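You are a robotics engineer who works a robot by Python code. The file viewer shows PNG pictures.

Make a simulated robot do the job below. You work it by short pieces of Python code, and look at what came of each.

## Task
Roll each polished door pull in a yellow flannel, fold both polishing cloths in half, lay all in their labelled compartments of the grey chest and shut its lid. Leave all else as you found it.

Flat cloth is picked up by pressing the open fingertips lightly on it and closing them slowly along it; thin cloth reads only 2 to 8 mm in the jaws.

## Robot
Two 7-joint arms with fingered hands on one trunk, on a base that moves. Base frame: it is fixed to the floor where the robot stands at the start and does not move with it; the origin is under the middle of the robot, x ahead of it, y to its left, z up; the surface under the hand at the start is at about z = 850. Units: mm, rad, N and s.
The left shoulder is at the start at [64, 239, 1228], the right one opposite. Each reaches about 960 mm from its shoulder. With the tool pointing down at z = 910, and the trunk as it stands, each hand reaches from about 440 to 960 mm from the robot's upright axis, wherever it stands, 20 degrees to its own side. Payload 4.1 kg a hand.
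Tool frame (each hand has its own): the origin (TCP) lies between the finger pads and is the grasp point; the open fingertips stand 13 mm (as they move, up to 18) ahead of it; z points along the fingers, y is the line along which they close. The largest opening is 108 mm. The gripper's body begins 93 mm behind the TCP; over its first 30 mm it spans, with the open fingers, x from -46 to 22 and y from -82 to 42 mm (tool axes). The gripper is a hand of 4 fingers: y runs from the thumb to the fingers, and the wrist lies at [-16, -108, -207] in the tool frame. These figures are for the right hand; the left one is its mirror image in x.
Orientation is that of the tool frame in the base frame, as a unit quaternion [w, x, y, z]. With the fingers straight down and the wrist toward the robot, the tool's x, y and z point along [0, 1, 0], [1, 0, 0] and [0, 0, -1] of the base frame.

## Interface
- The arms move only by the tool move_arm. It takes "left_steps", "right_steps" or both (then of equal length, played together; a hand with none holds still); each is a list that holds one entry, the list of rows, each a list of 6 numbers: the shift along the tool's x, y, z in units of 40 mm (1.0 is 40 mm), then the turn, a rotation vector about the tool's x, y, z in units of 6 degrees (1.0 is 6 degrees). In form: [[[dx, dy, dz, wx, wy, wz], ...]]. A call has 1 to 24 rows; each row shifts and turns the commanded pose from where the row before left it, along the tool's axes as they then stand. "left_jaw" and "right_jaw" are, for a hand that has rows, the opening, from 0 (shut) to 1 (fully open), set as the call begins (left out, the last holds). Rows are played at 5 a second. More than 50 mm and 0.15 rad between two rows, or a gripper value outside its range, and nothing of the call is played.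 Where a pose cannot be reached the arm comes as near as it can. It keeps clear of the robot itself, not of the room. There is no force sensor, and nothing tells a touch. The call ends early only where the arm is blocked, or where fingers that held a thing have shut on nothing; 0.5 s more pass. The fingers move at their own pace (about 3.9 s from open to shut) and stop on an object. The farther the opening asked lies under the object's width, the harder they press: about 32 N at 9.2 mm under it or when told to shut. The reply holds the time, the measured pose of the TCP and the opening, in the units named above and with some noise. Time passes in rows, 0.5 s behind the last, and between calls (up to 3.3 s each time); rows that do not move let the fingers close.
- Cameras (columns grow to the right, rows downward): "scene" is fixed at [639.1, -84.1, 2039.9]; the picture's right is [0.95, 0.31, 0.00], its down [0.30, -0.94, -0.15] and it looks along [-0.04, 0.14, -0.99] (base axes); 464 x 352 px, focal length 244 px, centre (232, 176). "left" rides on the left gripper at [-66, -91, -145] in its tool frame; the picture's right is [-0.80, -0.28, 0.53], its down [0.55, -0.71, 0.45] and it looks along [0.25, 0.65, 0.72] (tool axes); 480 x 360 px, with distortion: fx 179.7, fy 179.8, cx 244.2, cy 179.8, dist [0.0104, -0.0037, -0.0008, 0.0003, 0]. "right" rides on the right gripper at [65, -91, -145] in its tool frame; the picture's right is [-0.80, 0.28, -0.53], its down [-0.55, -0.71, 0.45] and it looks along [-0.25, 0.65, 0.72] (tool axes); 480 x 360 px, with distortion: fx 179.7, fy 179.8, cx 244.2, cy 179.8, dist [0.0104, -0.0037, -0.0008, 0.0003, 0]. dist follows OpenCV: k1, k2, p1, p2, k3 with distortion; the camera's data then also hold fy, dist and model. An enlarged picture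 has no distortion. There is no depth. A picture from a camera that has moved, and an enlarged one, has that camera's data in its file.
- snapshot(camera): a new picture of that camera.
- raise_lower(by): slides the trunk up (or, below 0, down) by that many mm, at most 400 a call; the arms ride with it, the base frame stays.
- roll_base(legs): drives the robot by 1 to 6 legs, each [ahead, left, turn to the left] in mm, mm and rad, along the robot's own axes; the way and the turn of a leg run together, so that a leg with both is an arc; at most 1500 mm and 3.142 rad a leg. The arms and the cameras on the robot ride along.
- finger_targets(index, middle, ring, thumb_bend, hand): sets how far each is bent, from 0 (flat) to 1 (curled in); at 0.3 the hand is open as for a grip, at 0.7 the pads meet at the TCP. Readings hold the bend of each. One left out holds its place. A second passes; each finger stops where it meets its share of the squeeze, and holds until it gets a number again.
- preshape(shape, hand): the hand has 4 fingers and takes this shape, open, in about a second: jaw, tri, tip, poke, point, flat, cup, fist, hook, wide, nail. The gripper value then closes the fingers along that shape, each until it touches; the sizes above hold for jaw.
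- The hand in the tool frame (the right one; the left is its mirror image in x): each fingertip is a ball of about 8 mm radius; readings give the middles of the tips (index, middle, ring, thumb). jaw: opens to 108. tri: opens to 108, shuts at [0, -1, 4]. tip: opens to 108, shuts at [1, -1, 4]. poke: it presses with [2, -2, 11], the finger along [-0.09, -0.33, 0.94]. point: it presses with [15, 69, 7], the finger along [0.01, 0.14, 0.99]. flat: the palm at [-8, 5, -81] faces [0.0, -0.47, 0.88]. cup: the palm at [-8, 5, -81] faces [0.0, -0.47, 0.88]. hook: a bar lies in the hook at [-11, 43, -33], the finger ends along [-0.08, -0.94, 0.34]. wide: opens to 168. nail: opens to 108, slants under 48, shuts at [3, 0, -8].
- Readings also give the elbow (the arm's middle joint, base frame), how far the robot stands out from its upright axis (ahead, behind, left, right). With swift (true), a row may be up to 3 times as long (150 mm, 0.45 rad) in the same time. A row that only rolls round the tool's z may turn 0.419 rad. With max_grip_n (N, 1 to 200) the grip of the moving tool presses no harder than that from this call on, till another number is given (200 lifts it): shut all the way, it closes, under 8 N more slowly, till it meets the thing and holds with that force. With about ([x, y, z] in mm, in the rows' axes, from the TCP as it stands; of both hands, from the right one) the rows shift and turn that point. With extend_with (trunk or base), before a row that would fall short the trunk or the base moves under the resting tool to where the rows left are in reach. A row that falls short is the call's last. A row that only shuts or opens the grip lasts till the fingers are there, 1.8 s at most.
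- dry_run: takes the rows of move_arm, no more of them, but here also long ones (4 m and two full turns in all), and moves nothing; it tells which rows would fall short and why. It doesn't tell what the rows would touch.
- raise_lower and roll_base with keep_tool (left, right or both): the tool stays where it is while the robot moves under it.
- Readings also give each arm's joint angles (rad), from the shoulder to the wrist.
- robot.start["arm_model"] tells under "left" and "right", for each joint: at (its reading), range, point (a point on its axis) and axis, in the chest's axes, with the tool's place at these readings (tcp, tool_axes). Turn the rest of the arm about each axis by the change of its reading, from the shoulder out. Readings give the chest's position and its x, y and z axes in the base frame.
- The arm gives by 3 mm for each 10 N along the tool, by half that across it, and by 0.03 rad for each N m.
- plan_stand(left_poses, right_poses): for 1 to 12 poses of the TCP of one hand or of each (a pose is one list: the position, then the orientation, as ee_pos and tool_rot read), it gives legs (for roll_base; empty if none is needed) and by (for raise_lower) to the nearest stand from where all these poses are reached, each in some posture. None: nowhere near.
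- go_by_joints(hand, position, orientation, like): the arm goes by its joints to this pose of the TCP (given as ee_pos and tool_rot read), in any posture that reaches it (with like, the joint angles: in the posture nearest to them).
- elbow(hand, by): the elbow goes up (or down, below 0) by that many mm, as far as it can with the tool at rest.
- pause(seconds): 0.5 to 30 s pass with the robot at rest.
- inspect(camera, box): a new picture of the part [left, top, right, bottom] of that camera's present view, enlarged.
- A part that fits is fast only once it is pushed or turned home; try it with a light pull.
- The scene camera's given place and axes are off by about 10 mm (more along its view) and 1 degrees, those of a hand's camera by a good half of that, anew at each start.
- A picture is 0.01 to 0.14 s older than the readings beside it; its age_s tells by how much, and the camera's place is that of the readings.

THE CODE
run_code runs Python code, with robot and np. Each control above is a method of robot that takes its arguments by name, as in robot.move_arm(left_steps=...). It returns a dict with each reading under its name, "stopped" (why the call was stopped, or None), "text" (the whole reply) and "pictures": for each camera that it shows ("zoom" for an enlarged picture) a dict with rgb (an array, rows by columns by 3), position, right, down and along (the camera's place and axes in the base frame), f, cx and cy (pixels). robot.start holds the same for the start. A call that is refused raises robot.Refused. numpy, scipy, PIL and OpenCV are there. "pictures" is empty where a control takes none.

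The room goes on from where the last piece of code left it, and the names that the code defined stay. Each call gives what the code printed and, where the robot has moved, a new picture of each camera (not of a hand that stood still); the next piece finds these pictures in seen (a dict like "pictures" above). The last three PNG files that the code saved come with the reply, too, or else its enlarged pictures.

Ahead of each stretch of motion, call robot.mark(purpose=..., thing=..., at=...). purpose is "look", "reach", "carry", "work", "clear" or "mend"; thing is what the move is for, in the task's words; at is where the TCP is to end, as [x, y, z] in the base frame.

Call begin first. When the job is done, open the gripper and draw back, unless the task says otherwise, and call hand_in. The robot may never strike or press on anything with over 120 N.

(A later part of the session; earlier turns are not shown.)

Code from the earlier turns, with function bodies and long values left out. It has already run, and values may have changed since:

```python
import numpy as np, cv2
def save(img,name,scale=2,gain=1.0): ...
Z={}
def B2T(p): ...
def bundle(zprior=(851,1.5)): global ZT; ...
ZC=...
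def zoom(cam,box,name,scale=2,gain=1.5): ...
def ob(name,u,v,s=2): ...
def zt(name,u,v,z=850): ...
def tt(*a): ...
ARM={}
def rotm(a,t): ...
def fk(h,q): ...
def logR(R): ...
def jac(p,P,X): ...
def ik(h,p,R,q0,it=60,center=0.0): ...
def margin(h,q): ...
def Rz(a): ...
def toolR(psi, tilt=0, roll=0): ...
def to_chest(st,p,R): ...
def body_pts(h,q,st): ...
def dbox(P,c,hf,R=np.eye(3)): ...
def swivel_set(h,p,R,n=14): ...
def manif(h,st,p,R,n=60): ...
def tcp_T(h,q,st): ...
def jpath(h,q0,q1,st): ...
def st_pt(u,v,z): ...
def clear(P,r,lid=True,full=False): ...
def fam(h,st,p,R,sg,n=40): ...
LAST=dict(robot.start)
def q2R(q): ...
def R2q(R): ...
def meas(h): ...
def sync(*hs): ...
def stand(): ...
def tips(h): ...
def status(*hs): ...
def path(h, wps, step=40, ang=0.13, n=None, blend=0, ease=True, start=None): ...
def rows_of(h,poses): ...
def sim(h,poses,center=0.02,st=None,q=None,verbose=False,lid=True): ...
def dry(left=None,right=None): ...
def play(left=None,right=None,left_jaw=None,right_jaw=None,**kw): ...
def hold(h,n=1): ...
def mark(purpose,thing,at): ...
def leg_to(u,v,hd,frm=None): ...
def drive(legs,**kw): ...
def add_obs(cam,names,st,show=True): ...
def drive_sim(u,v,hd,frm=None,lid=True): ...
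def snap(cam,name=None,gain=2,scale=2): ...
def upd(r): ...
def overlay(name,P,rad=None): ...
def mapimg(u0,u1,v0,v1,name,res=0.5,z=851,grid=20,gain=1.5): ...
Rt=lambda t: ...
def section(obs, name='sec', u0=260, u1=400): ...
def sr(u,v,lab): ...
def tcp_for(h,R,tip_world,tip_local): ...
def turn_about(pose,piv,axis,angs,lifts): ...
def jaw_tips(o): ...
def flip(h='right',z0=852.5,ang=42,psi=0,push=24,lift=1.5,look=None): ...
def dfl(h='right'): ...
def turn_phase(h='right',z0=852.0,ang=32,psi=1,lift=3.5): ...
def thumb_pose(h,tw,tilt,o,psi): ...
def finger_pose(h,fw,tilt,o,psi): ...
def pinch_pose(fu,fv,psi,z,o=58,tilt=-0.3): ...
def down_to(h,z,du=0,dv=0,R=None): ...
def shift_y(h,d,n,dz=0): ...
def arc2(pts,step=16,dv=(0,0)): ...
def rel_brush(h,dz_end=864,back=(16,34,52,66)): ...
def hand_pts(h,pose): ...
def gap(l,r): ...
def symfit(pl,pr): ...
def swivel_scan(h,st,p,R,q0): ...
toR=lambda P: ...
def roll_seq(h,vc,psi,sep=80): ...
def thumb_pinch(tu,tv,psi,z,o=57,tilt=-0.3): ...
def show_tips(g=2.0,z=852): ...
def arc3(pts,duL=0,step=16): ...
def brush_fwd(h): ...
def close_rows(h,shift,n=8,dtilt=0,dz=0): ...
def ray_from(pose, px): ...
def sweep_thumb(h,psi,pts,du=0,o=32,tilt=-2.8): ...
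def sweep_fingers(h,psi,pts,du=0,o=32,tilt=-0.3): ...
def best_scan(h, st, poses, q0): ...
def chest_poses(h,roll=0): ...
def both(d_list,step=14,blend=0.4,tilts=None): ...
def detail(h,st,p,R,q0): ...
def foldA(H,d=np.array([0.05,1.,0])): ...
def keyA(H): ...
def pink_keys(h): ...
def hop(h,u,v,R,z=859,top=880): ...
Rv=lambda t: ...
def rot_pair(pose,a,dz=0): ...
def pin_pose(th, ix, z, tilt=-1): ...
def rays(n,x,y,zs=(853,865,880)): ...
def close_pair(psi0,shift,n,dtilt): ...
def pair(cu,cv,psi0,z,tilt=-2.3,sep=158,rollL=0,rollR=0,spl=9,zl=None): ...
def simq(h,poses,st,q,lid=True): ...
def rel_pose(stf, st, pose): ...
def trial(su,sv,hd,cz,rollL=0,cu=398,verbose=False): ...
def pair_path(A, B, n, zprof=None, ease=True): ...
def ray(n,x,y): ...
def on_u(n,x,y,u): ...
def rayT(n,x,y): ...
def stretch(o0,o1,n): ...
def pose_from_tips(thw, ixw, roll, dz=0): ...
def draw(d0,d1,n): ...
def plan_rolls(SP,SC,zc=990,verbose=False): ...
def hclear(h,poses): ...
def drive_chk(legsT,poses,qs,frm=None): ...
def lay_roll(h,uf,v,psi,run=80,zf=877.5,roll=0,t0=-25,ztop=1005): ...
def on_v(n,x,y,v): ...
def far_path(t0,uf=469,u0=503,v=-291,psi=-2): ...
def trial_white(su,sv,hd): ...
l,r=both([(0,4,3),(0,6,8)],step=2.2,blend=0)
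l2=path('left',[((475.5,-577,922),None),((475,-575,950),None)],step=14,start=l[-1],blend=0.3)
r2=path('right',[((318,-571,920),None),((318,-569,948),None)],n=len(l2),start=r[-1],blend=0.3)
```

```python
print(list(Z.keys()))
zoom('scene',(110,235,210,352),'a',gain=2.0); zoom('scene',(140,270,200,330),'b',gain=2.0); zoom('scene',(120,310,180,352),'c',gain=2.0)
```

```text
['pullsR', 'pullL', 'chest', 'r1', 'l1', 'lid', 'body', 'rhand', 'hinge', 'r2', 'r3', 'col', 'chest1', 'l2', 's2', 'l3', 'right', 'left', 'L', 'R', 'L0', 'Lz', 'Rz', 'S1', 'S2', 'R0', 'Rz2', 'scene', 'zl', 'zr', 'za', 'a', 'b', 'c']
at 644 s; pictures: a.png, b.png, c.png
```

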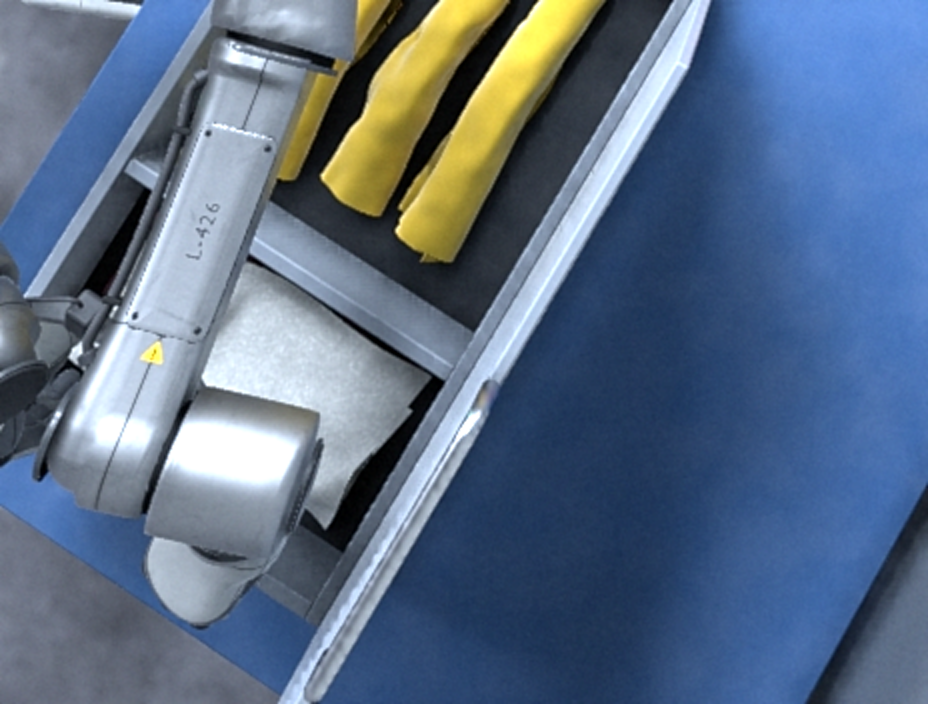

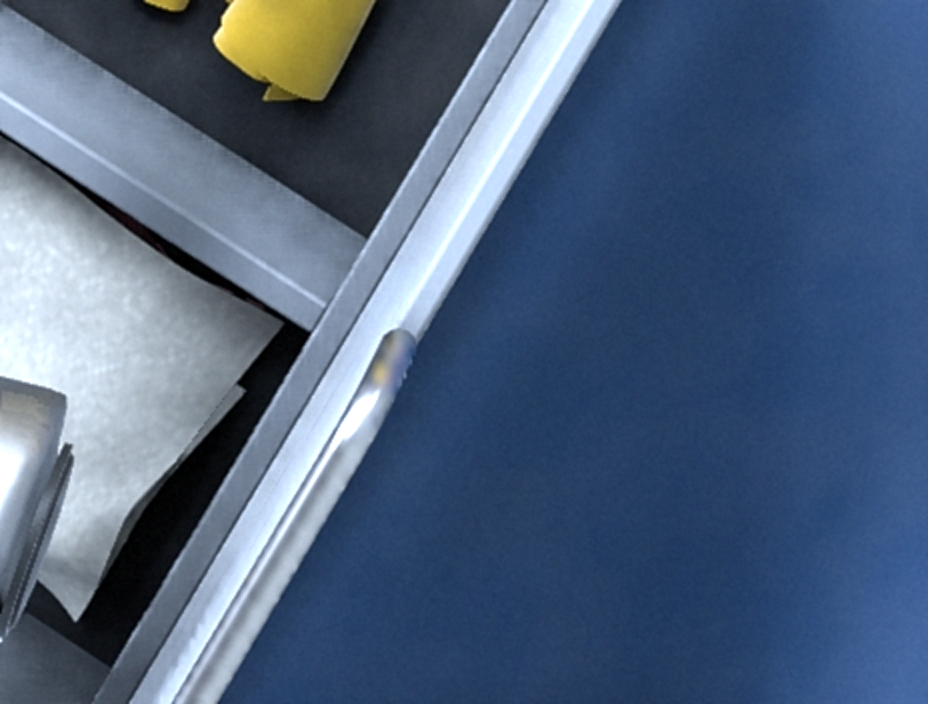

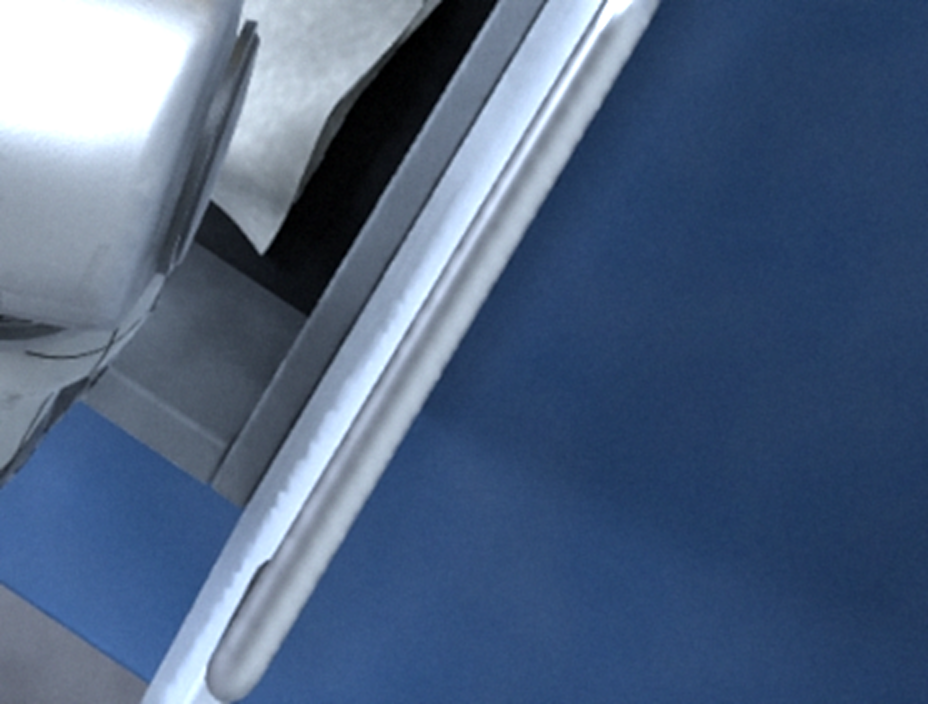

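```python
for n in ('lid','chest1','hinge'):
    save(Z[n]['rgb'],n+'.png',2,1.8); print(n,ZC[n],B2T(Z[n]['position']).round())
```

```text
lid scene [ 642.   61. 2040.]
chest1 scene [ 642.   61. 2040.]
hinge scene [ 642.   61. 2040.]
at 644 s; pictures: lid.png, chest1.png, hinge.png
```

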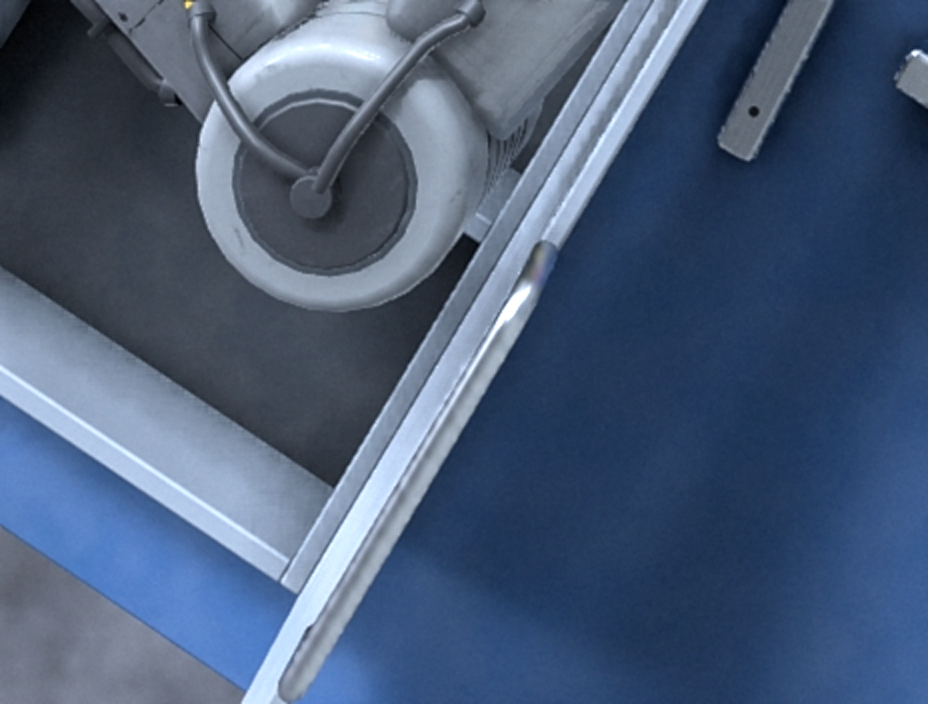

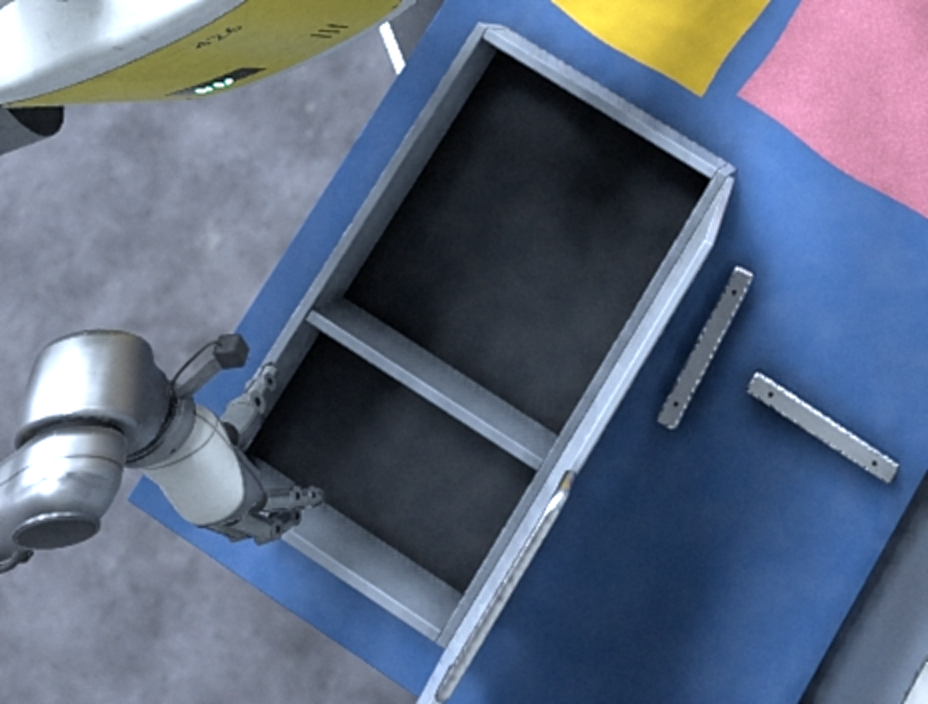

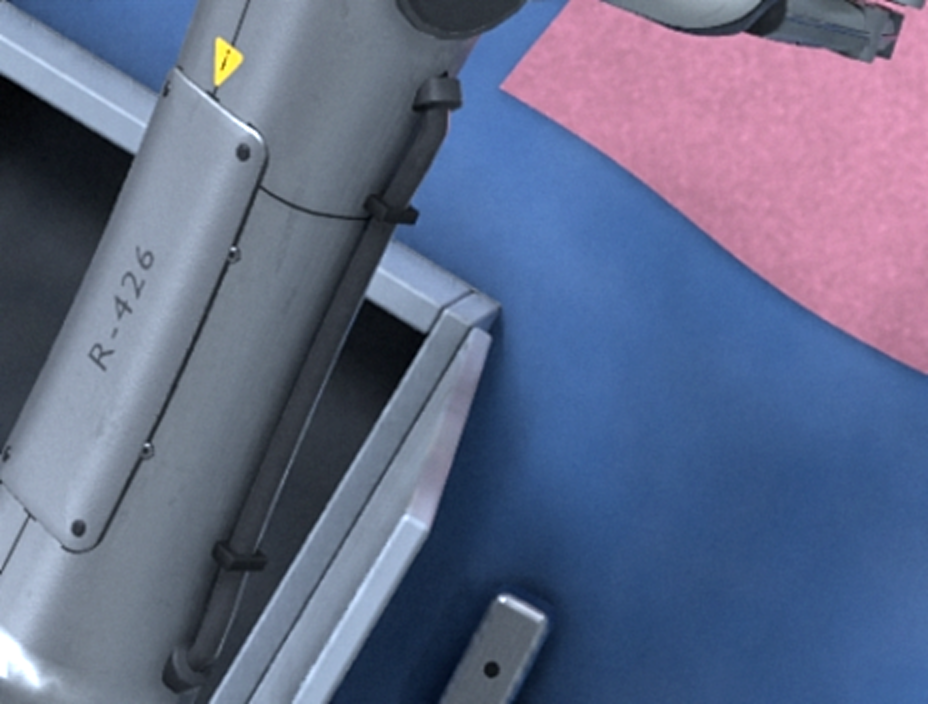

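```python
HG=np.array([560,0,924.]); RH=335.
def barpos(th,v=-383,r=None,off=5):
    t=np.radians(th); r=r or RH
    return np.array([HG[0]-r*np.cos(t)+off*np.sin(t),v,HG[2]+r*np.sin(t)+off*np.cos(t)])
print(barpos(96),barpos(0))
def arc(t0,t1,v=-383,roll0=0,roll1=0,n=13,psi=0):
    return [(barpos(th,v),toolR(psi,t1+(t0-t1)*th/96,roll1+(roll0-roll1)*th/96)) for th in np.linspace(96,0,n)]
st=stand()
q0=np.array(LAST['right_joint angles'])
def run(h,poses,st,q,center=0.02):
    out=[];qs=[]
    q,e=ik(h,*to_chest(st,*poses[0]),q,it=80,center=center)
    for p,R in poses:
        q,e=ik(h,*to_chest(st,p,R),q,it=25,center=center); B,rr=body_pts(h,q,st)
        dax=(np.linalg.norm(B[9:,:2]-np.array(st[:2]),axis=1)-rr[9:]).min()
        out.append((e,clear(B,rr,lid=False),margin(h,q).min(),dax)); qs.append(q)
    o=np.array(out); return (round(o[:,0].max(),3),round(o[:,1].min()),round(o[:,2].min(),2),round(o[:,3].min())),qs
for s in [st,(-250,-387,st[2],st[3]),(-250,-300,np.radians(-10),st[3]),(-250,-387,st[2],1200)]:
  print(np.round(s,2))
  for t0,t1 in [(-30,-45),(-30,-30),(-20,-50),(-40,-40)]:
    for ro in (0,-20,20):
        res,qs=run('right',arc(t0,t1,roll0=ro,roll1=ro),s,q0); print('  ',t0,t1,ro,res,qs[0].round(2),qs[-1].round(2))
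```

```text
[ 599.98964467 -383.         1256.64219263] [ 225. -383.  929.]
[-1.8679e+02 -3.8799e+02 -4.0000e-01  1.2965e+03]
   -30 -45 0 (np.float64(0.022), 142, np.float64(0.01), 100) [ 2.08  0.08 -1.69  0.88 -2.02  0.74 -1.84] [ 1.77 -0.39 -2.13  1.92 -2.79  2.   -0.49]
   -30 -45 -20 (np.float64(0.174), 98, np.float64(0.01), 140) [ 2.13 -0.12 -1.72  0.64 -2.02  1.   -2.04] [ 1.76 -0.39 -2.06  1.7  -2.53  2.   -0.71]
   -30 -45 20 (np.float64(0.269), 130, np.float64(0.01), 146) [ 2.06  0.19 -1.82  0.97 -1.92  0.34 -1.66] [ 1.89 -0.39 -2.34  2.01 -2.85  1.96 -0.03]
   -30 -30 0 (np.float64(0.0), 163, np.float64(0.1), 124) [ 2.08  0.08 -1.69  0.88 -2.02  0.74 -1.84] [ 1.91 -0.31 -2.02  1.97 -2.62  1.7  -0.49]
   -30 -30 -20 (np.float64(0.034), 136, np.float64(0.01), 148) [ 2.13 -0.12 -1.72  0.64 -2.02  1.   -2.04] [ 1.9  -0.39 -1.95  1.75 -2.36  1.81 -0.79]
   -30 -30 20 (np.float64(0.054), 149, np.float64(0.01), 158) [ 2.06  0.19 -1.82  0.97 -1.92  0.34 -1.66] [ 2.05 -0.39 -2.23  2.08 -2.85  1.63  0.05]
   -20 -50 0 (np.float64(0.104), 125, np.float64(0.01), 104) [ 2.01  0.04 -1.56  0.67 -1.77  0.82 -2.25] [ 1.74 -0.39 -2.18  1.89 -2.82  2.   -0.47]
   -20 -50 -20 (np.float64(0.269), 83, np.float64(0.01), 140) [ 2.08 -0.2  -1.6   0.36 -1.85  1.03 -2.42] [ 1.76 -0.39 -2.12  1.67 -2.53  2.   -0.64]
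   -20 -50 20 (np.float64(0.339), 117, np.float64(0.01), 148) [ 1.91  0.18 -1.57  0.8  -1.54  0.54 -2.27] [ 1.84 -0.39 -2.39  1.98 -2.85  2.   -0.03]
   -40 -40 0 (np.float64(0.004), 152, np.float64(0.01), 103) [ 2.14  0.07 -1.8   1.04 -2.33  0.76 -1.41] [ 1.85 -0.39 -2.1   1.94 -2.7   1.9  -0.45]
   -40 -40 -20 (np.float64(0.08), 114, np.float64(0.01), 137) [ 2.17 -0.12 -1.82  0.8  -2.2   1.02 -1.7 ] [ 1.76 -0.39 -2.    1.73 -2.54  2.   -0.79]
   -40 -40 20 (np.float64(0.179), 138, np.float64(0.01), 146) [ 2.04  0.2  -1.75  1.16 -2.63  0.5  -1.06] [ 1.94 -0.39 -2.3   2.04 -2.85  1.86 -0.01]
[-2.5000e+02 -3.8700e+02 -4.0000e-01  1.2965e+03]
   -30 -45 0 (np.float64(0.0), 145, np.float64(0.04), 158) [ 1.95 -0.14 -1.54  0.31 -1.83  0.63 -2.36] [ 1.83 -0.36 -2.16  1.8  -2.79  1.83 -0.49]
   -30 -45 -20 (np.float64(0.139), 115, np.float64(0.01), 177) [ 1.81 -0.26 -0.69  0.44 -2.85  1.06 -2.39] [ 1.69 -0.39 -2.02  1.61 -2.7   1.99 -0.89]
   -30 -45 20 (np.float64(0.247), 132, np.float64(0.01), 202) [ 1.84  0.02 -1.58  0.48 -1.43  0.35 -2.54] [ 1.96 -0.39 -2.39  1.89 -2.85  1.77  0.04]
   -30 -30 0 (np.float64(0.0), 163, np.float64(0.17), 187) [ 1.95 -0.14 -1.54  0.31 -1.83  0.63 -2.36] [ 1.87 -0.2  -2.02  1.86 -2.69  1.56 -0.63]
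   -30 -30 -20 (np.float64(0.139), 137, np.float64(0.01), 203) [ 1.81 -0.26 -0.69  0.44 -2.85  1.06 -2.39] [ 1.65 -0.23 -1.85  1.68 -2.66  1.84 -1.13]
   -30 -30 20 (np.float64(0.111), 150, np.float64(0.01), 215) [ 1.84  0.02 -1.58  0.48 -1.43  0.35 -2.54] [ 2.12 -0.39 -2.31  1.94 -2.85  1.43  0.13]
   -20 -50 0 (np.float64(0.075), 137, np.float64(0.01), 152) [ 2.01 -0.39 -0.93  0.04 -1.83  0.66 -2.99] [ 1.78 -0.39 -2.19  1.78 -2.85  1.92 -0.5 ]
   -20 -50 -20 (np.float64(0.296), 97, np.float64(0.01), 178) [ 1.79 -0.28 -0.4   0.44 -2.85  1.18 -2.6 ] [ 1.68 -0.39 -2.08  1.58 -2.72  2.   -0.84]
   -20 -50 20 (np.float64(0.329), 123, np.float64(0.01), 202) [ 1.83 -0.18 -1.62  0.04 -0.89  0.62 -2.99] [ 1.9  -0.39 -2.43  1.86 -2.85  1.87  0.02]
   -40 -40 0 (np.float64(0.0), 153, np.float64(0.08), 166) [ 2.02 -0.07 -1.75  0.59 -2.17  0.58 -1.77] [ 1.87 -0.32 -2.11  1.83 -2.75  1.73 -0.51]
   -40 -40 -20 (np.float64(0.05), 121, np.float64(0.01), 187) [ 1.95 -0.37 -0.95  0.12 -2.85  0.81 -2.19] [ 1.81 -0.39 -2.03  1.61 -2.54  1.86 -0.84]
   -40 -40 20 (np.float64(0.169), 140, np.float64(0.01), 204) [ 2.02  0.02 -1.91  0.68 -2.21  0.21 -1.38] [ 2.01 -0.39 -2.36  1.91 -2.85  1.66  0.06]
[-2.5000e+02 -3.0000e+02 -1.7000e-01  1.2965e+03]
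   -30 -45 0 (np.float64(0.02), 145, np.float64(0.01), 181) [ 1.99  0.45 -1.85  1.01 -2.02  0.64 -1.84] [ 1.72 -0.14 -2.38  2.05 -2.78  2.   -0.25]
   -30 -45 -20 (np.float64(0.0), 115, np.float64(0.03), 165) [ 2.02  0.27 -1.88  0.87 -2.06  0.94 -1.96] [ 1.77 -0.26 -2.31  1.85 -2.41  1.98 -0.42]
   -30 -45 20 (np.float64(0.633), 146, np.float64(0.01), 193) [ 2.1   0.45 -2.3   1.01 -1.67  0.06 -1.65] [ 1.78 -0.32 -2.56  2.09 -2.85  2.    0.26]
   -30 -30 0 (np.float64(0.0), 163, np.float64(0.01), 207) [ 1.99  0.45 -1.85  1.01 -2.02  0.64 -1.84] [ 1.69  0.17 -2.15  2.16 -2.85  1.77 -0.57]
   -30 -30 -20 (np.float64(0.0), 137, np.float64(0.25), 192) [ 2.02  0.27 -1.88  0.87 -2.06  0.94 -1.96] [ 1.83 -0.09 -2.18  1.94 -2.4   1.76 -0.62]
   -30 -30 20 (np.float64(0.54), 169, np.float64(0.01), 237) [ 2.1   0.45 -2.3   1.01 -1.67  0.06 -1.65] [ 1.83 -0.   -2.47  2.24 -2.85  1.71  0.03]
   -20 -50 0 (np.float64(0.043), 137, np.float64(0.01), 176) [ 1.91  0.43 -1.71  0.82 -1.72  0.74 -2.29] [ 1.77 -0.34 -2.52  1.97 -2.6   2.   -0.02]
   -20 -50 -20 (np.float64(0.001), 107, np.float64(0.01), 160) [ 1.97  0.24 -1.78  0.66 -1.86  0.98 -2.32] [ 1.78 -0.35 -2.39  1.8  -2.34  2.   -0.32]
   -20 -50 20 (np.float64(0.394), 144, np.float64(0.01), 179) [ 1.81  0.55 -1.69  0.87 -1.37  0.47 -2.47] [ 1.73 -0.35 -2.56  2.06 -2.85  2.    0.25]
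   -40 -40 0 (np.float64(0.0), 153, np.float64(0.02), 188) [ 2.03  0.44 -1.93  1.17 -2.43  0.7  -1.36] [ 1.7  -0.02 -2.29  2.11 -2.85  1.95 -0.38]
   -40 -40 -20 (np.float64(0.0), 122, np.float64(0.11), 172) [ 2.06  0.26 -1.99  1.01 -2.28  0.97 -1.61] [ 1.8  -0.22 -2.27  1.89 -2.4   1.9  -0.47]
   -40 -40 20 (np.float64(0.489), 140, np.float64(0.01), 229) [ 1.92  0.58 -1.82  1.23 -2.7   0.42 -1.09] [-0.19  0.17 -0.38  2.13 -2.85  0.52 -2.99]
[-2.50e+02 -3.87e+02 -4.00e-01  1.20e+03]
   -30 -45 0 (np.float64(0.233), 145, np.float64(0.01), 158) [ 2.06 -0.25 -1.25  0.04 -1.7   0.68 -2.81] [ 2.04 -0.22 -1.96  1.99 -2.7   1.83 -0.54]
   -30 -45 -20 (np.float64(0.326), 115, np.float64(0.01), 177) [ 2.11 -0.3  -0.39  0.04 -2.85  0.93 -2.62] [ 2.06 -0.33 -1.9   1.77 -2.43  1.91 -0.78]
   -30 -45 20 (np.float64(0.075), 130, np.float64(0.01), 192) [ 1.92 -0.01 -1.35  0.31 -1.37  0.52 -2.78] [ 2.25 -0.36 -2.21  2.08 -2.85  1.72  0.07]
   -30 -30 0 (np.float64(0.233), 163, np.float64(0.01), 187) [ 2.06 -0.25 -1.25  0.04 -1.7   0.68 -2.81] [ 2.02 -0.04 -1.84  2.01 -2.58  1.56 -0.72]
   -30 -30 -20 (np.float64(0.326), 137, np.float64(0.01), 203) [ 2.11 -0.3  -0.39  0.04 -2.85  0.93 -2.62] [ 2.07 -0.2  -1.8   1.79 -2.32  1.7  -0.97]
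   -30 -30 20 (np.float64(0.097), 154, np.float64(0.01), 210) [ 1.92 -0.01 -1.35  0.31 -1.37  0.52 -2.78] [ 2.    0.05 -1.97  2.15 -2.85  1.43 -0.39]
   -20 -50 0 (np.float64(0.56), 137, np.float64(0.01), 159) [ 2.29 -0.1  -2.56  0.44  0.05  0.64 -2.88] [ 2.29 -0.39 -2.39  2.15  0.56 -1.79 -2.99]
   -20 -50 -20 (np.float64(0.787), 104, np.float64(0.01), 181) [ 2.41 -0.19 -2.56  0.44 -0.11  0.8  -2.75] [ 2.13 -0.39 -1.96  1.73 -2.37  1.92 -0.66]
   -20 -50 20 (np.float64(0.256), 122, np.float64(0.01), 190) [ 1.99 -0.18 -2.56  0.04  0.42  0.77 -2.99] [ 2.21 -0.39 -2.25  2.05 -2.85  1.83  0.06]
   -40 -40 0 (np.float64(0.0), 153, np.float64(0.21), 166) [ 2.08 -0.04 -1.6   0.46 -1.96  0.6  -2.12] [ 2.09 -0.19 -1.94  2.   -2.63  1.71 -0.53]
   -40 -40 -20 (np.float64(0.404), 122, np.float64(0.01), 184) [ 2.06 -0.3  -0.67  0.14 -2.85  0.87 -2.35] [ 2.   -0.26 -1.83  1.79 -2.46  1.89 -0.9 ]
   -40 -40 20 (np.float64(0.076), 137, np.float64(0.01), 197) [ 2.02  0.1  -1.78  0.57 -1.45  0.23 -2.28] [ 2.26 -0.29 -2.18  2.1  -2.85  1.61  0.05]
at 644 s; pictures: none, as the robot has not moved
```

```python
import time
def runb(h,poses,st,q):
    out=[];qs=[]
    for p,R in poses:
        q,e=ik(h,*to_chest(st,p,R),q,it=20); 
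        if e>3e-3: return None
        B,rr=body_pts(h,q,st)
        dax=(np.linalg.norm(B[5:,:2]-np.array(st[:2]),axis=1)-rr[5:]).min()
        out.append((clear(B,rr,lid=False),margin(h,q).min(),dax)); qs.append(q)
    o=np.array(out); return (round(o[:,0].min()),round(float(o[:,1].min()),2),round(o[:,2].min())),qs
rng=np.random.default_rng(0)
def fam(h,poses,st,n=14):
    A=ARM[h]; res=[]
    for k in range(n):
        q,e=ik(h,*to_chest(st,*poses[-1]),A['lo']+(A['hi']-A['lo'])*rng.uniform(.15,.85,7),it=60,center=0.03)
        if e>3e-3: continue
        o=runb(h,poses[::-1],st,q)
        if o: res.append((o[0],o[1][-1].round(2),o[1][0].round(2),(Rz(st[2])@fk(h,o[1][0])[2][3]+[st[0],st[1],st[3]]).round()))
    return sorted(res,key=lambda x:-x[0][1])
t=time.time()
for s in [st,(st[0],st[1],st[2],1230)]:
  for t0,t1 in [(-30,-45),(-30,-60)]:
    print(np.round(s,2),t0,t1)
    for x in fam('right',arc(t0,t1,n=9),s,n=25)[:4]: print('   ',x)
print(time.time()-t)
```

```text
[-1.8679e+02 -3.8799e+02 -4.0000e-01  1.2965e+03] -30 -45
    ((145, 0.23, 95), array([ 1.44, -0.15, -0.84,  1.1 ,  0.15, -1.19,  1.  ]), array([ 0.64,  0.15, -1.81,  1.86, -0.89, -1.61,  1.65]), array([  -8., -732.,  985.]))
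    ((143, 0.21, 95), array([ 1.46, -0.14, -0.87,  1.11,  0.18, -1.19,  1.03]), array([ 0.67,  0.15, -1.83,  1.86, -0.86, -1.63,  1.67]), array([   1., -732.,  991.]))
    ((137, 0.18, 95), array([ 1.49, -0.1 , -0.94,  1.12,  0.23, -1.18,  1.09]), array([ 0.74,  0.14, -1.89,  1.87, -0.81, -1.7 ,  1.73]), array([  23., -732., 1007.]))
    ((135, 0.16, 95), array([ 1.5 , -0.08, -0.97,  1.13,  0.26, -1.17,  1.11]), array([ 0.77,  0.13, -1.91,  1.87, -0.79, -1.72,  1.76]), array([  32., -731., 1014.]))
[-1.8679e+02 -3.8799e+02 -4.0000e-01  1.2965e+03] -30 -60
    ((121, 0.21, 84), array([ 1.42, -0.19, -0.77,  1.09,  0.1 , -1.19,  0.95]), array([ 0.57,  0.16, -1.82,  1.68, -1.21, -1.55,  1.78]), array([ -31., -729.,  971.]))
    ((121, 0.18, 84), array([ 1.4 , -0.22, -0.72,  1.08,  0.06, -1.19,  0.9 ]), array([ 0.53,  0.17, -1.78,  1.68, -1.25, -1.5 ,  1.77]), array([ -46., -728.,  963.]))
    ((118, 0.17, 84), array([ 1.54, -0.05, -1.04,  1.14,  0.31, -1.16,  1.17]), array([ 0.81,  0.09, -2.04,  1.7 , -0.99, -1.8 ,  1.92]), array([  42., -718., 1019.]))
    ((121, 0.01, 84), array([ 1.33, -0.39, -0.43,  1.02, -0.17, -1.17,  0.69]), array([ 0.24,  0.17, -1.49,  1.67, -1.49, -1.16,  1.69]), array([-143., -702.,  925.]))
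[-1.8679e+02 -3.8799e+02 -4.0000e-01  1.2300e+03] -30 -45
    ((99, 0.15, 95), array([ 1.52, -0.25, -0.57,  1.02,  0.08, -1.24,  0.81]), array([ 0.57,  0.13, -1.66,  2.  , -0.9 , -1.59,  1.4 ]), array([ -25., -718.,  905.]))
    ((100, 0.14, 95), array([ 1.52, -0.26, -0.56,  1.02,  0.07, -1.24,  0.8 ]), array([ 0.56,  0.13, -1.66,  2.  , -0.9 , -1.58,  1.39]), array([ -28., -717.,  903.]))
    ((101, 0.13, 95), array([ 1.51, -0.27, -0.54,  1.01,  0.05, -1.24,  0.78]), array([ 0.54,  0.13, -1.64,  2.  , -0.92, -1.56,  1.37]), array([ -35., -715.,  899.]))
    ((100, 0.11, 95), array([ 1.51, -0.29, -0.5 ,  1.  ,  0.01, -1.24,  0.76]), array([ 0.5 ,  0.12, -1.62,  2.  , -0.93, -1.53,  1.34]), array([ -47., -711.,  892.]))
[-1.8679e+02 -3.8799e+02 -4.0000e-01  1.2300e+03] -30 -60
    ((91, 0.14, 84), array([ 1.6 , -0.1 , -0.85,  1.08,  0.31, -1.22,  1.01]), array([ 0.84,  0.11, -1.94,  1.87, -0.99, -1.81,  1.74]), array([  52., -726.,  963.]))
    ((89, 0.11, 84), array([ 1.61, -0.08, -0.88,  1.08,  0.33, -1.22,  1.03]), array([ 0.87,  0.1 , -1.96,  1.88, -0.97, -1.84,  1.76]), array([  59., -724.,  970.]))
    ((99, 0.1, 84), array([ 1.5 , -0.3 , -0.48,  1.  ,  0.  , -1.24,  0.75]), array([ 0.51,  0.16, -1.68,  1.85, -1.23, -1.46,  1.56]), array([ -50., -726.,  894.]))
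    ((104, 0.01, 84), array([ 1.49, -0.37, -0.36,  0.98, -0.1 , -1.23,  0.67]), array([ 0.37,  0.16, -1.57,  1.85, -1.32, -1.3 ,  1.51]), array([ -95., -713.,  873.]))
1.610074758529663
at 644 s; pictures: none, as the robot has not moved
```

```python
def bestfam(h,poses,st,q0):
    q,e=ik(h,*to_chest(st,*poses[-1]),q0,it=80,center=0.03)
    if e>3e-3: return None
    best=None
    for c,m,ez,qq in [(0,0,0,q)]+swivel_scan(h,st,*poses[-1],q)[::3]:
        o=runb(h,poses[::-1],st,qq)
        if o and o[0][0]>50 and (best is None or o[0][1]>best[0][1]): best=(o[0],o[1][-1].round(2),o[1][0].round(2))
    return best
t=time.time(); res=[]
ql=np.array(LAST['left_joint angles'])
for h,q in (('right',q0),('left',ql)):
  res=[]
  for u in (-190,-250,-310):
    for v in (-480,-390,-300,-200):
      for hd in (-35,-23,-10,5,20):
        for ro in (0,-15) if h=='right' else (0,15):
          s=(u,v,np.radians(hd),st[3])
          b=bestfam(h,arc(-30,-45,n=7,roll0=ro,roll1=ro),s,q)
          if b: res.append((b[0],(u,v,hd,ro),b[1],b[2]))
  res.sort(key=lambda x:-x[0][1]); print(h)
  for x in res[:14]: print('  ',x)
print(time.time()-t)
```

```text
right
   ((124, 0.19, 223), (-310, -300, -10, -15), array([ 1.95,  0.12, -2.08,  0.4 , -1.62,  0.68, -2.29]), array([ 1.82, -0.21, -2.37,  1.79, -2.5 ,  1.8 , -0.4 ]))
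   ((145, 0.17, 230), (-310, -480, 5, 0), array([ 1.97,  0.28, -2.06,  0.61, -1.73,  0.68, -1.94]), array([ 1.82, -0.23, -2.3 ,  1.7 , -2.44,  1.77, -0.31]))
   ((124, 0.17, 258), (-310, -480, 20, -15), array([ 2.03,  0.53, -2.25,  0.9 , -1.87,  0.96, -1.79]), array([ 1.76, -0.13, -2.38,  1.68, -2.1 ,  1.83, -0.35]))
   ((124, 0.17, 227), (-310, -390, 5, -15), array([ 2.01,  0.35, -2.17,  0.73, -1.81,  0.83, -1.94]), array([ 1.8 , -0.19, -2.37,  1.75, -2.28,  1.83, -0.36]))
   ((145, 0.14, 218), (-310, -390, -10, 0), array([ 1.89,  0.03, -1.97,  0.24, -1.42,  0.56, -2.43]), array([ 1.85, -0.26, -2.3 ,  1.77, -2.65,  1.74, -0.33]))
   ((124, 0.13, 201), (-250, -200, -23, -15), array([ 2.12,  0.08, -2.34,  0.66, -1.4 ,  0.47, -2.18]), array([ 1.83, -0.25, -2.44,  1.95, -2.68,  1.88, -0.33]))
   ((124, 0.12, 258), (-310, -480, 5, -15), array([ 1.9 ,  0.1 , -1.9 ,  0.3 , -1.88,  0.92, -2.19]), array([ 1.81, -0.28, -2.26,  1.52, -2.25,  1.8 , -0.56]))
   ((124, 0.11, 207), (-250, -480, 20, -15), array([ 2.14,  0.58, -2.24,  1.18, -1.94,  1.06, -1.6 ]), array([ 1.78, -0.23, -2.35,  1.72, -1.98,  1.9 , -0.25]))
   ((145, 0.1, 173), (-250, -480, 20, 0), array([ 2.23,  0.63, -2.42,  1.32, -1.96,  0.75, -1.32]), array([ 1.77, -0.23, -2.39,  1.88, -2.17,  1.91,  0.  ]))
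   ((145, 0.1, 230), (-310, -480, 20, 0), array([ 2.13,  0.59, -2.45,  1.05, -1.8 ,  0.63, -1.54]), array([ 1.76, -0.11, -2.43,  1.84, -2.29,  1.84, -0.09]))
   ((124, 0.1, 253), (-310, -200, -10, -15), array([ 2.01,  0.29, -2.36,  0.63, -1.47,  0.5 , -2.21]), array([ 1.71,  0.04, -2.44,  1.97, -2.75,  1.9 , -0.41]))
   ((124, 0.09, 168), (-250, -390, 5, -15), array([ 2.14,  0.43, -2.18,  1.08, -1.92,  0.92, -1.69]), array([ 1.8 , -0.29, -2.35,  1.82, -2.17,  1.92, -0.25]))
   ((124, 0.09, 164), (-250, -300, -10, -15), array([ 2.14,  0.25, -2.18,  0.89, -1.8 ,  0.72, -1.85]), array([ 1.82, -0.3 , -2.37,  1.89, -2.4 ,  1.92, -0.29]))
   ((145, 0.08, 173), (-250, -480, -10, 0), array([ 1.93,  0.03, -1.54,  0.53, -2.09,  0.81, -2.05]), array([ 1.7 , -0.31, -2.05,  1.7 , -2.74,  1.93, -0.62]))
left
   ((145, 0.44, 219), (-310, -390, 5, 0), array([ 1.4 ,  0.04, -0.57,  0.83,  0.06, -1.02,  0.82]), array([ 0.34,  0.29, -1.22,  1.79, -1.  , -1.26,  1.47]))
   ((124, 0.37, 225), (-310, -480, 5, 15), array([ 1.35,  0.07, -0.49,  0.86, -0.13, -1.13,  0.67]), array([ 0.24,  0.32, -1.1 ,  1.83, -1.07, -1.32,  1.29]))
   ((111, 0.35, 199), (-310, -200, -35, 0), array([ 1.06,  0.27,  0.04,  1.26, -0.44, -1.37,  0.61]), array([ 0.07,  0.12, -0.76,  1.76, -1.27, -1.44,  1.4 ]))
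   ((140, 0.34, 159), (-250, -390, 5, 0), array([ 1.23, -0.02, -0.41,  1.17, -0.11, -1.25,  0.7 ]), array([ 0.2 ,  0.28, -1.25,  1.89, -1.11, -1.27,  1.42]))
   ((145, 0.32, 187), (-250, -480, 20, 0), array([ 1.41,  0.  , -0.74,  1.01,  0.23, -1.03,  0.83]), array([ 0.39,  0.4 , -1.38,  1.91, -0.97, -1.15,  1.51]))
   ((145, 0.32, 241), (-310, -480, 5, 0), array([ 1.28,  0.11, -0.37,  0.99,  0.04, -1.06,  0.61]), array([ 0.04,  0.3 , -0.86,  1.91, -1.05, -0.87,  1.28]))
   ((105, 0.32, 182), (-310, -300, -35, 15), array([ 1.  ,  0.28,  0.14,  1.33, -0.62, -1.43,  0.39]), array([-0.07,  0.13, -0.65,  1.85, -1.37, -1.49,  1.22]))
   ((140, 0.31, 213), (-310, -390, -10, 0), array([ 1.15,  0.15, -0.14,  1.19, -0.19, -1.24,  0.55]), array([-0.03,  0.24, -0.83,  1.91, -1.18, -1.07,  1.33]))
   ((129, 0.31, 169), (-310, -300, -23, 0), array([ 1.09,  0.15,  0.06,  1.26, -0.39, -1.3 ,  0.5 ]), array([-0.06,  0.13, -0.75,  1.86, -1.29, -1.19,  1.34]))
   ((124, 0.3, 166), (-250, -480, 5, 15), array([ 1.19,  0.02, -0.37,  1.19, -0.27, -1.33,  0.54]), array([ 0.11,  0.33, -1.13,  1.93, -1.18, -1.34,  1.25]))
   ((85, 0.3, 172), (-250, -200, -35, 0), array([ 1.  ,  0.16,  0.08,  1.47, -0.54, -1.48,  0.52]), array([ 0.01,  0.1 , -0.88,  1.8 , -1.35, -1.53,  1.41]))
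   ((124, 0.3, 165), (-310, -390, -23, 15), array([ 1.05,  0.18,  0.11,  1.29, -0.57, -1.35,  0.33]), array([-0.15,  0.14, -0.65,  1.92, -1.36, -1.26,  1.19]))
   ((145, 0.3, 226), (-310, -300, 5, 0), array([ 1.61, -0.11, -0.81,  0.45,  0.21, -0.87,  1.01]), array([ 0.62,  0.14, -1.49,  1.63, -0.83, -1.53,  1.64]))
   ((145, 0.29, 159), (-250, -390, 20, 0), array([ 1.6 , -0.05, -1.06,  0.86,  0.39, -0.97,  1.11]), array([ 0.81,  0.2 , -1.81,  1.81, -0.73, -1.61,  1.8 ]))
14.558059692382812
at 644 s; pictures: none, as the robot has not moved
```

```python
def seq(stN,t0=-28,t1=-50,ro=0,vg=-383,stage=(455,-383,1260),pr=(90,-790,1020),psr=-55,verbose=False):
    stN=(stN[0],stN[1],np.radians(stN[2]),st[3])
    # left: intermediate pose given at the new stand
    midN=(np.array([330,-370,1120.]),toolR(-12,-18,ro)); mid=rel_pose(stN,st,midN)
    lA=path('left',[((470,-545,1010),toolR(-88,0,8)),mid],step=42,blend=1.0)
    prN=(np.array(pr,float),toolR(psr,0,0)); prk=rel_pose(stN,st,prN)
    rA=path('right',[((300,-610,1000),toolR(-81,0,4)),prk],n=len(lA),blend=1.0)
    qa,ra=simq('left',lA,st,ql); qr,rr=simq('right',rA,st,q0)
    lB=path('left',[(stage,toolR(0,t0,ro)),(barpos(96,vg),None)],step=40,start=midN,blend=0.7)
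    qb,rb=simq('left',lB,stN,qa,lid=False)
    qc,rc=simq('left',arc(t0,t1,v=vg,roll0=ro,roll1=ro,n=25),stN,qb,lid=False)
    print(np.round([stN[0],stN[1],np.degrees(stN[2])]),ro,vg,'A',len(lA),[float(x) for x in ra],[float(x) for x in rr],'hcl',round(hclear('left',lA)),'gap',min(gap(lA,rA)),'B',[float(x) for x in rb],'arc',[float(x) for x in rc],qb.round(2),qc.round(2),mid[0].round(),prk[0].round())
    return lA,rA,qa,qr,midN,prN
for sN in [(-310,-390,-23),(-310,-390,-10),(-310,-390,0),(-310,-390,5),(-290,-440,0),(-290,-440,10)]:
    for ro in (0,10): seq(sN,ro=ro)
```

```text
[-310. -390.  -23.] 0 -383 A 13 [0.0, 56.0, 0.11] [0.0, 151.0, 0.4] hcl 32 gap 6.0 B [0.0, 123.0, 0.14] arc [0.0, 116.0, 0.11] [ 1.01  0.74 -0.49  1.51  0.2  -1.41  0.92] [ 0.17  0.66 -1.17  2.   -1.1  -1.62  1.7 ] [ 453. -367. 1120.] [ 214. -788. 1020.]
[-310. -390.  -23.] 10 -383 A 14 [0.0, 55.0, 0.06] [0.001, 150.0, 0.39] hcl 31 gap 6.0 B [0.0, 119.0, 0.05] arc [0.014, 107.0, 0.01] [ 1.08  0.72 -0.6   1.45  0.13 -1.5   0.9 ] [ 0.23  0.58 -1.2   1.95 -1.08 -1.8   1.57] [ 453. -367. 1120.] [ 214. -788. 1020.]
[-310. -390.  -10.] 0 -383 A 12 [0.0, 55.0, 0.27] [0.0, 156.0, 0.22] hcl 31 gap 12.0 B [0.0, 144.0, 0.26] arc [0.0, 137.0, 0.25] [ 1.21  0.45 -0.63  1.25  0.18 -1.27  0.91] [ 0.33  0.52 -1.27  1.9  -1.07 -1.51  1.66] [ 441. -512. 1120.] [ 113. -867. 1020.]
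[-310. -390.  -10.] 10 -383 A 12 [0.0, 56.0, 0.15] [0.0, 156.0, 0.22] hcl 32 gap 12.0 B [0.0, 142.0, 0.14] arc [0.0, 124.0, 0.07] [ 1.28  0.43 -0.73  1.17  0.12 -1.36  0.9 ] [ 0.46  0.47 -1.4   1.84 -0.98 -1.78  1.6 ] [ 441. -512. 1120.] [ 113. -867. 1020.]
[-310. -390.    0.] 0 -383 A 11 [0.0, 55.0, 0.35] [0.0, 161.0, 0.11] hcl 31 gap 16.0 B [0.0, 170.0, 0.35] arc [0.0, 137.0, 0.35] [ 1.36  0.23 -0.7   0.99  0.2  -1.13  0.9 ] [ 0.42  0.4  -1.34  1.8  -1.04 -1.41  1.65] [ 410. -619. 1120.] [  26. -912. 1020.]
[-310. -390.    0.] 10 -383 A 11 [0.0, 55.0, 0.23] [0.0, 161.0, 0.11] hcl 31 gap 16.0 B [0.0, 169.0, 0.23] arc [0.0, 124.0, 0.18] [ 1.43  0.19 -0.8   0.89  0.15 -1.19  0.91] [ 0.54  0.34 -1.46  1.75 -0.95 -1.68  1.6 ] [ 410. -619. 1120.] [  26. -912. 1020.]
[-310. -390.    5.] 0 -383 A 10 [0.0, 55.0, 0.39] [0.001, 165.0, 0.04] hcl 31 gap 19.0 B [0.0, 185.0, 0.39] arc [0.0, 137.0, 0.4] [ 1.45  0.11 -0.74  0.83  0.23 -1.03  0.9 ] [ 0.45  0.34 -1.37  1.75 -1.03 -1.36  1.64] [ 388. -670. 1120.] [ -21. -929. 1020.]
[-310. -390.    5.] 10 -383 A 10 [0.0, 56.0, 0.28] [0.001, 165.0, 0.04] hcl 32 gap 18.0 B [0.001, 184.0, 0.28] arc [0.001, 124.0, 0.23] [ 1.52  0.05 -0.83  0.69  0.19 -1.08  0.91] [ 0.58  0.28 -1.49  1.7  -0.94 -1.63  1.6 ] [ 388. -670. 1120.] [ -21. -929. 1020.]
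[-290. -440.    0.] 0 -383 A 11 [0.0, 55.0, 0.3] [0.0, 159.0, 0.02] hcl 31 gap 15.0 B [0.0, 162.0, 0.33] arc [0.0, 137.0, 0.26] [ 1.27  0.34 -0.66  1.21  0.22 -1.21  0.87] [ 0.3   0.51 -1.27  1.91 -1.1  -1.34  1.64] [ 411. -565. 1120.] [  27. -858. 1020.]
[-290. -440.    0.] 10 -383 A 11 [0.0, 55.0, 0.22] [0.0, 159.0, 0.02] hcl 31 gap 15.0 B [0.0, 161.0, 0.21] arc [0.0, 124.0, 0.17] [ 1.33  0.31 -0.76  1.13  0.15 -1.29  0.87] [ 0.45  0.46 -1.43  1.86 -1.02 -1.64  1.58] [ 411. -565. 1120.] [  27. -858. 1020.]
[-290. -440.   10.] 0 -383 A 9 [0.0, 56.0, 0.42] [0.169, 168.0, 0.01] hcl 32 gap 20.0 B [0.0, 191.0, 0.41] arc [0.0, 137.0, 0.38] [ 1.42  0.11 -0.73  0.93  0.25 -1.05  0.85] [ 0.38  0.4  -1.33  1.82 -1.08 -1.23  1.62] [ 372. -666. 1120.] [ -58. -888. 1020.]
[-290. -440.   10.] 10 -383 A 9 [0.0, 56.0, 0.31] [0.169, 168.0, 0.01] hcl 32 gap 20.0 B [0.0, 190.0, 0.31] arc [0.0, 124.0, 0.28] [ 1.48  0.07 -0.82  0.83  0.19 -1.12  0.87] [ 0.53  0.34 -1.49  1.77 -0.99 -1.54  1.58] [ 372. -666. 1120.] [ -58. -888. 1020.]
at 644 s; pictures: none, as the robot has not moved
```

```python
stN=(-310,-390,0.0,st[3])
for pr in [(150,-770,1030),(200,-800,1030),(150,-770,1100)]:
  for psr in (-90,-70,-50,-30):
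    for tl in (0,15):
        prk=rel_pose(stN,st,(np.array(pr,float),toolR(psr,tl,0)))
        rA=path('right',[((300,-610,1000),toolR(-81,0,4)),prk],n=12,blend=1.0)
        qr,rr=simq('right',rA,st,q0); B,rad=body_pts('right',qr,stN)
        print(pr,psr,tl,[float(x) for x in rr],round(float(margin('right',qr).min()),2),qr.round(2),'max v',round((B[6:,1]+rad[6:]).max()),prk[0].round())
```

```text
(150, -770, 1030) -90 0 [0.0, 158.0, 0.39] 0.39 [ 1.84  1.22 -2.18  2.05 -1.76  1.46 -0.44] max v -587 [  89. -917. 1030.]
(150, -770, 1030) -90 15 [0.0, 158.0, 0.45] 0.46 [ 1.79  1.43 -2.1   2.03 -1.69  1.3  -0.66] max v -656 [  89. -917. 1030.]
(150, -770, 1030) -70 0 [0.0, 158.0, 0.32] 0.32 [ 1.9   1.27 -2.24  2.17 -1.96  1.36 -0.63] max v -601 [  89. -917. 1030.]
(150, -770, 1030) -70 15 [0.0, 158.0, 0.41] 0.42 [ 1.83  1.46 -2.15  2.08 -1.79  1.2  -0.95] max v -665 [  89. -917. 1030.]
(150, -770, 1030) -50 0 [0.0, 158.0, 0.24] 0.24 [ 1.97  1.34 -2.32  2.27 -2.16  1.22 -0.85] max v -630 [  89. -917. 1030.]
(150, -770, 1030) -50 15 [0.0, 158.0, 0.36] 0.36 [ 1.88  1.51 -2.21  2.11 -1.87  1.07 -1.26] max v -668 [  89. -917. 1030.]
(150, -770, 1030) -30 0 [0.0, 158.0, 0.12] 0.12 [ 2.05  1.43 -2.44  2.31 -2.33  1.01 -1.1 ] max v -646 [  89. -917. 1030.]
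(150, -770, 1030) -30 15 [0.0, 158.0, 0.28] 0.28 [ 1.93  1.55 -2.28  2.11 -1.89  0.92 -1.62] max v -667 [  89. -917. 1030.]
(200, -800, 1030) -90 0 [0.0, 159.0, 0.39] 0.39 [ 1.82  1.23 -2.18  1.88 -1.76  1.43 -0.61] max v -617 [ 123. -964. 1030.]
(200, -800, 1030) -90 15 [0.0, 159.0, 0.48] 0.48 [ 1.76  1.4  -2.09  1.84 -1.65  1.27 -0.83] max v -686 [ 123. -964. 1030.]
(200, -800, 1030) -70 0 [0.0, 159.0, 0.33] 0.33 [ 1.88  1.28 -2.23  2.   -1.94  1.3  -0.8 ] max v -631 [ 123. -964. 1030.]
(200, -800, 1030) -70 15 [0.0, 159.0, 0.44] 0.44 [ 1.8   1.44 -2.13  1.89 -1.73  1.16 -1.12] max v -695 [ 123. -964. 1030.]
(200, -800, 1030) -50 0 [0.0, 159.0, 0.26] 0.26 [ 1.94  1.36 -2.31  2.09 -2.12  1.13 -1.02] max v -660 [ 123. -964. 1030.]
(200, -800, 1030) -50 15 [0.0, 159.0, 0.39] 0.39 [ 1.83  1.48 -2.18  1.91 -1.78  1.02 -1.44] max v -698 [ 123. -964. 1030.]
(200, -800, 1030) -30 0 [0.0, 159.0, 0.16] 0.16 [ 2.01  1.44 -2.41  2.12 -2.25  0.9  -1.28] max v -676 [ 123. -964. 1030.]
(200, -800, 1030) -30 15 [0.0, 159.0, 0.33] 0.33 [ 1.87  1.51 -2.24  1.91 -1.77  0.86 -1.81] max v -697 [ 123. -964. 1030.]
(150, -770, 1100) -90 0 [0.0, 158.0, 0.43] 0.43 [ 1.97  1.32 -2.13  2.08 -1.68  1.58 -0.56] max v -587 [  89. -917. 1100.]
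(150, -770, 1100) -90 15 [0.0, 158.0, 0.44] 0.47 [ 1.91  1.51 -2.05  2.05 -1.59  1.44 -0.76] max v -656 [  89. -917. 1100.]
(150, -770, 1100) -70 0 [0.0, 158.0, 0.32] 0.32 [ 2.04  1.39 -2.18  2.19 -1.85  1.47 -0.79] max v -601 [  89. -917. 1100.]
(150, -770, 1100) -70 15 [0.0, 158.0, 0.39] 0.42 [ 1.95  1.56 -2.08  2.09 -1.68  1.35 -1.07] max v -665 [  89. -917. 1100.]
(150, -770, 1100) -50 0 [0.0, 158.0, 0.23] 0.23 [ 2.11  1.49 -2.25  2.28 -2.    1.32 -1.07] max v -630 [  89. -917. 1100.]
(150, -770, 1100) -50 15 [0.0, 158.0, 0.36] 0.4 [ 1.99  1.61 -2.12  2.12 -1.74  1.23 -1.41] max v -668 [  89. -917. 1100.]
(150, -770, 1100) -30 0 [0.0, 158.0, 0.19] 0.2 [ 2.19  1.62 -2.34  2.32 -2.1   1.11 -1.42] max v -646 [  89. -917. 1100.]
(150, -770, 1100) -30 15 [0.0, 158.0, 0.33] 0.4 [ 2.02  1.66 -2.17  2.12 -1.74  1.09 -1.79] max v -667 [  89. -917. 1100.]
at 644 s; pictures: none, as the robot has not moved
```

```python
midN=(np.array([335,-350,1130.]),toolR(-12,-18,0)); mid=rel_pose(stN,st,midN)
lA=path('left',[((462,-565,1015),toolR(-86,-2,8)),mid],step=40,blend=1.0)
prN=(np.array([170,-790,1030.]),toolR(-60,15,0)); prk=rel_pose(stN,st,prN)
rA=path('right',[((295,-620,1005),toolR(-81,2,4)),prk],step=45,blend=1.0)
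n=max(len(lA),len(rA))
lA=path('left',[((462,-565,1015),toolR(-86,-2,8)),mid],n=n,blend=1.0); rA=path('right',[((295,-620,1005),toolR(-81,2,4)),prk],n=n,blend=1.0)
qa=sim('left',lA,center=0); qr=sim('right',rA,center=0); print(n,hclear('left',lA),hclear('right',rA),gap(lA,rA),mid[0].round())
legs=drive_chk([(-310,-390,0)],{'left':lA[-1],'right':rA[-1]},{'left':qa,'right':qr}); print(legs)
dry(left=lA,right=rA)
```

```text
left sim rows 12 err 0.0 min clear 56.0 min margin 0.35 q end [ 0.81  0.41 -0.7   2.1   0.21 -1.66  0.88]
right sim rows 12 err 0.0 min clear 158.0 min margin 0.4 q end [ 1.83  1.5  -2.16  2.01 -1.81  1.12 -1.2 ]
12 28.668553756607025 24.339706216920376 [ 14.  20.  40.  70.  99. 128. 157. 186. 215. 244. 272. 287.] [ 423. -603. 1130.]
(-310, -390, 0) [ 75 260 107 174]
[[-121.15270602956326, -26.64886070922078, 0.40047267995602076]]
every row is in reach
left fingertips at the last pose, as now bent (base frame): [[285.0, -703.0, 1132.0], [299.0, -690.0, 1132.0], [312.0, -677.0, 1136.0], [266.0, -667.0, 1120.0]]
right fingertips at the last pose, as now bent (base frame): [[-107.0, -962.0, 1020.0], [-126.0, -960.0, 1020.0], [-144.0, -959.0, 1024.0], [-113.0, -921.0, 1032.0]]
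at 644 s; pictures: scene
```

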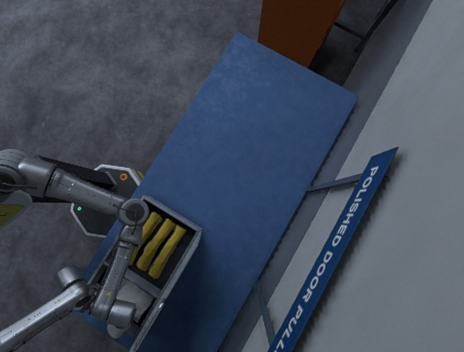

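```python
mark('clear','white polishing cloth',mid[0])
play(left=lA,right=rA,left_jaw=46/108,right_jaw=0.8)
status()
snap('left'); mapimg(240,580,-680,-100,'m',z=866,res=0.6)
```

```text
t 647.8 stand [-188.9 -390.4  -23.  1296.8] stopped: None
left [ 422.1 -603.3 1129.9] cmd-meas [0.6 0.7 0.1] [-0.1  0.2  0.2] open 45.1 [0.53, 0.53, 0.53, 0.55] q [ 0.81  0.4  -0.69  2.11  0.2  -1.67  0.86] elbow [ 285. -234. 1074.] clear 74
right [  98.2 -944.3 1029.9] cmd-meas [1.1 0.8 0.1] [-0.   0.3 -0. ] open 88.4 [0.38, 0.38, 0.38, 0.37] q [ 1.83  1.51 -2.15  2.02 -1.82  1.13 -1.2 ] elbow [-181. -998. 1450.] clear 353
at 648 s; pictures: scene, right, left, left.png, m.png
```

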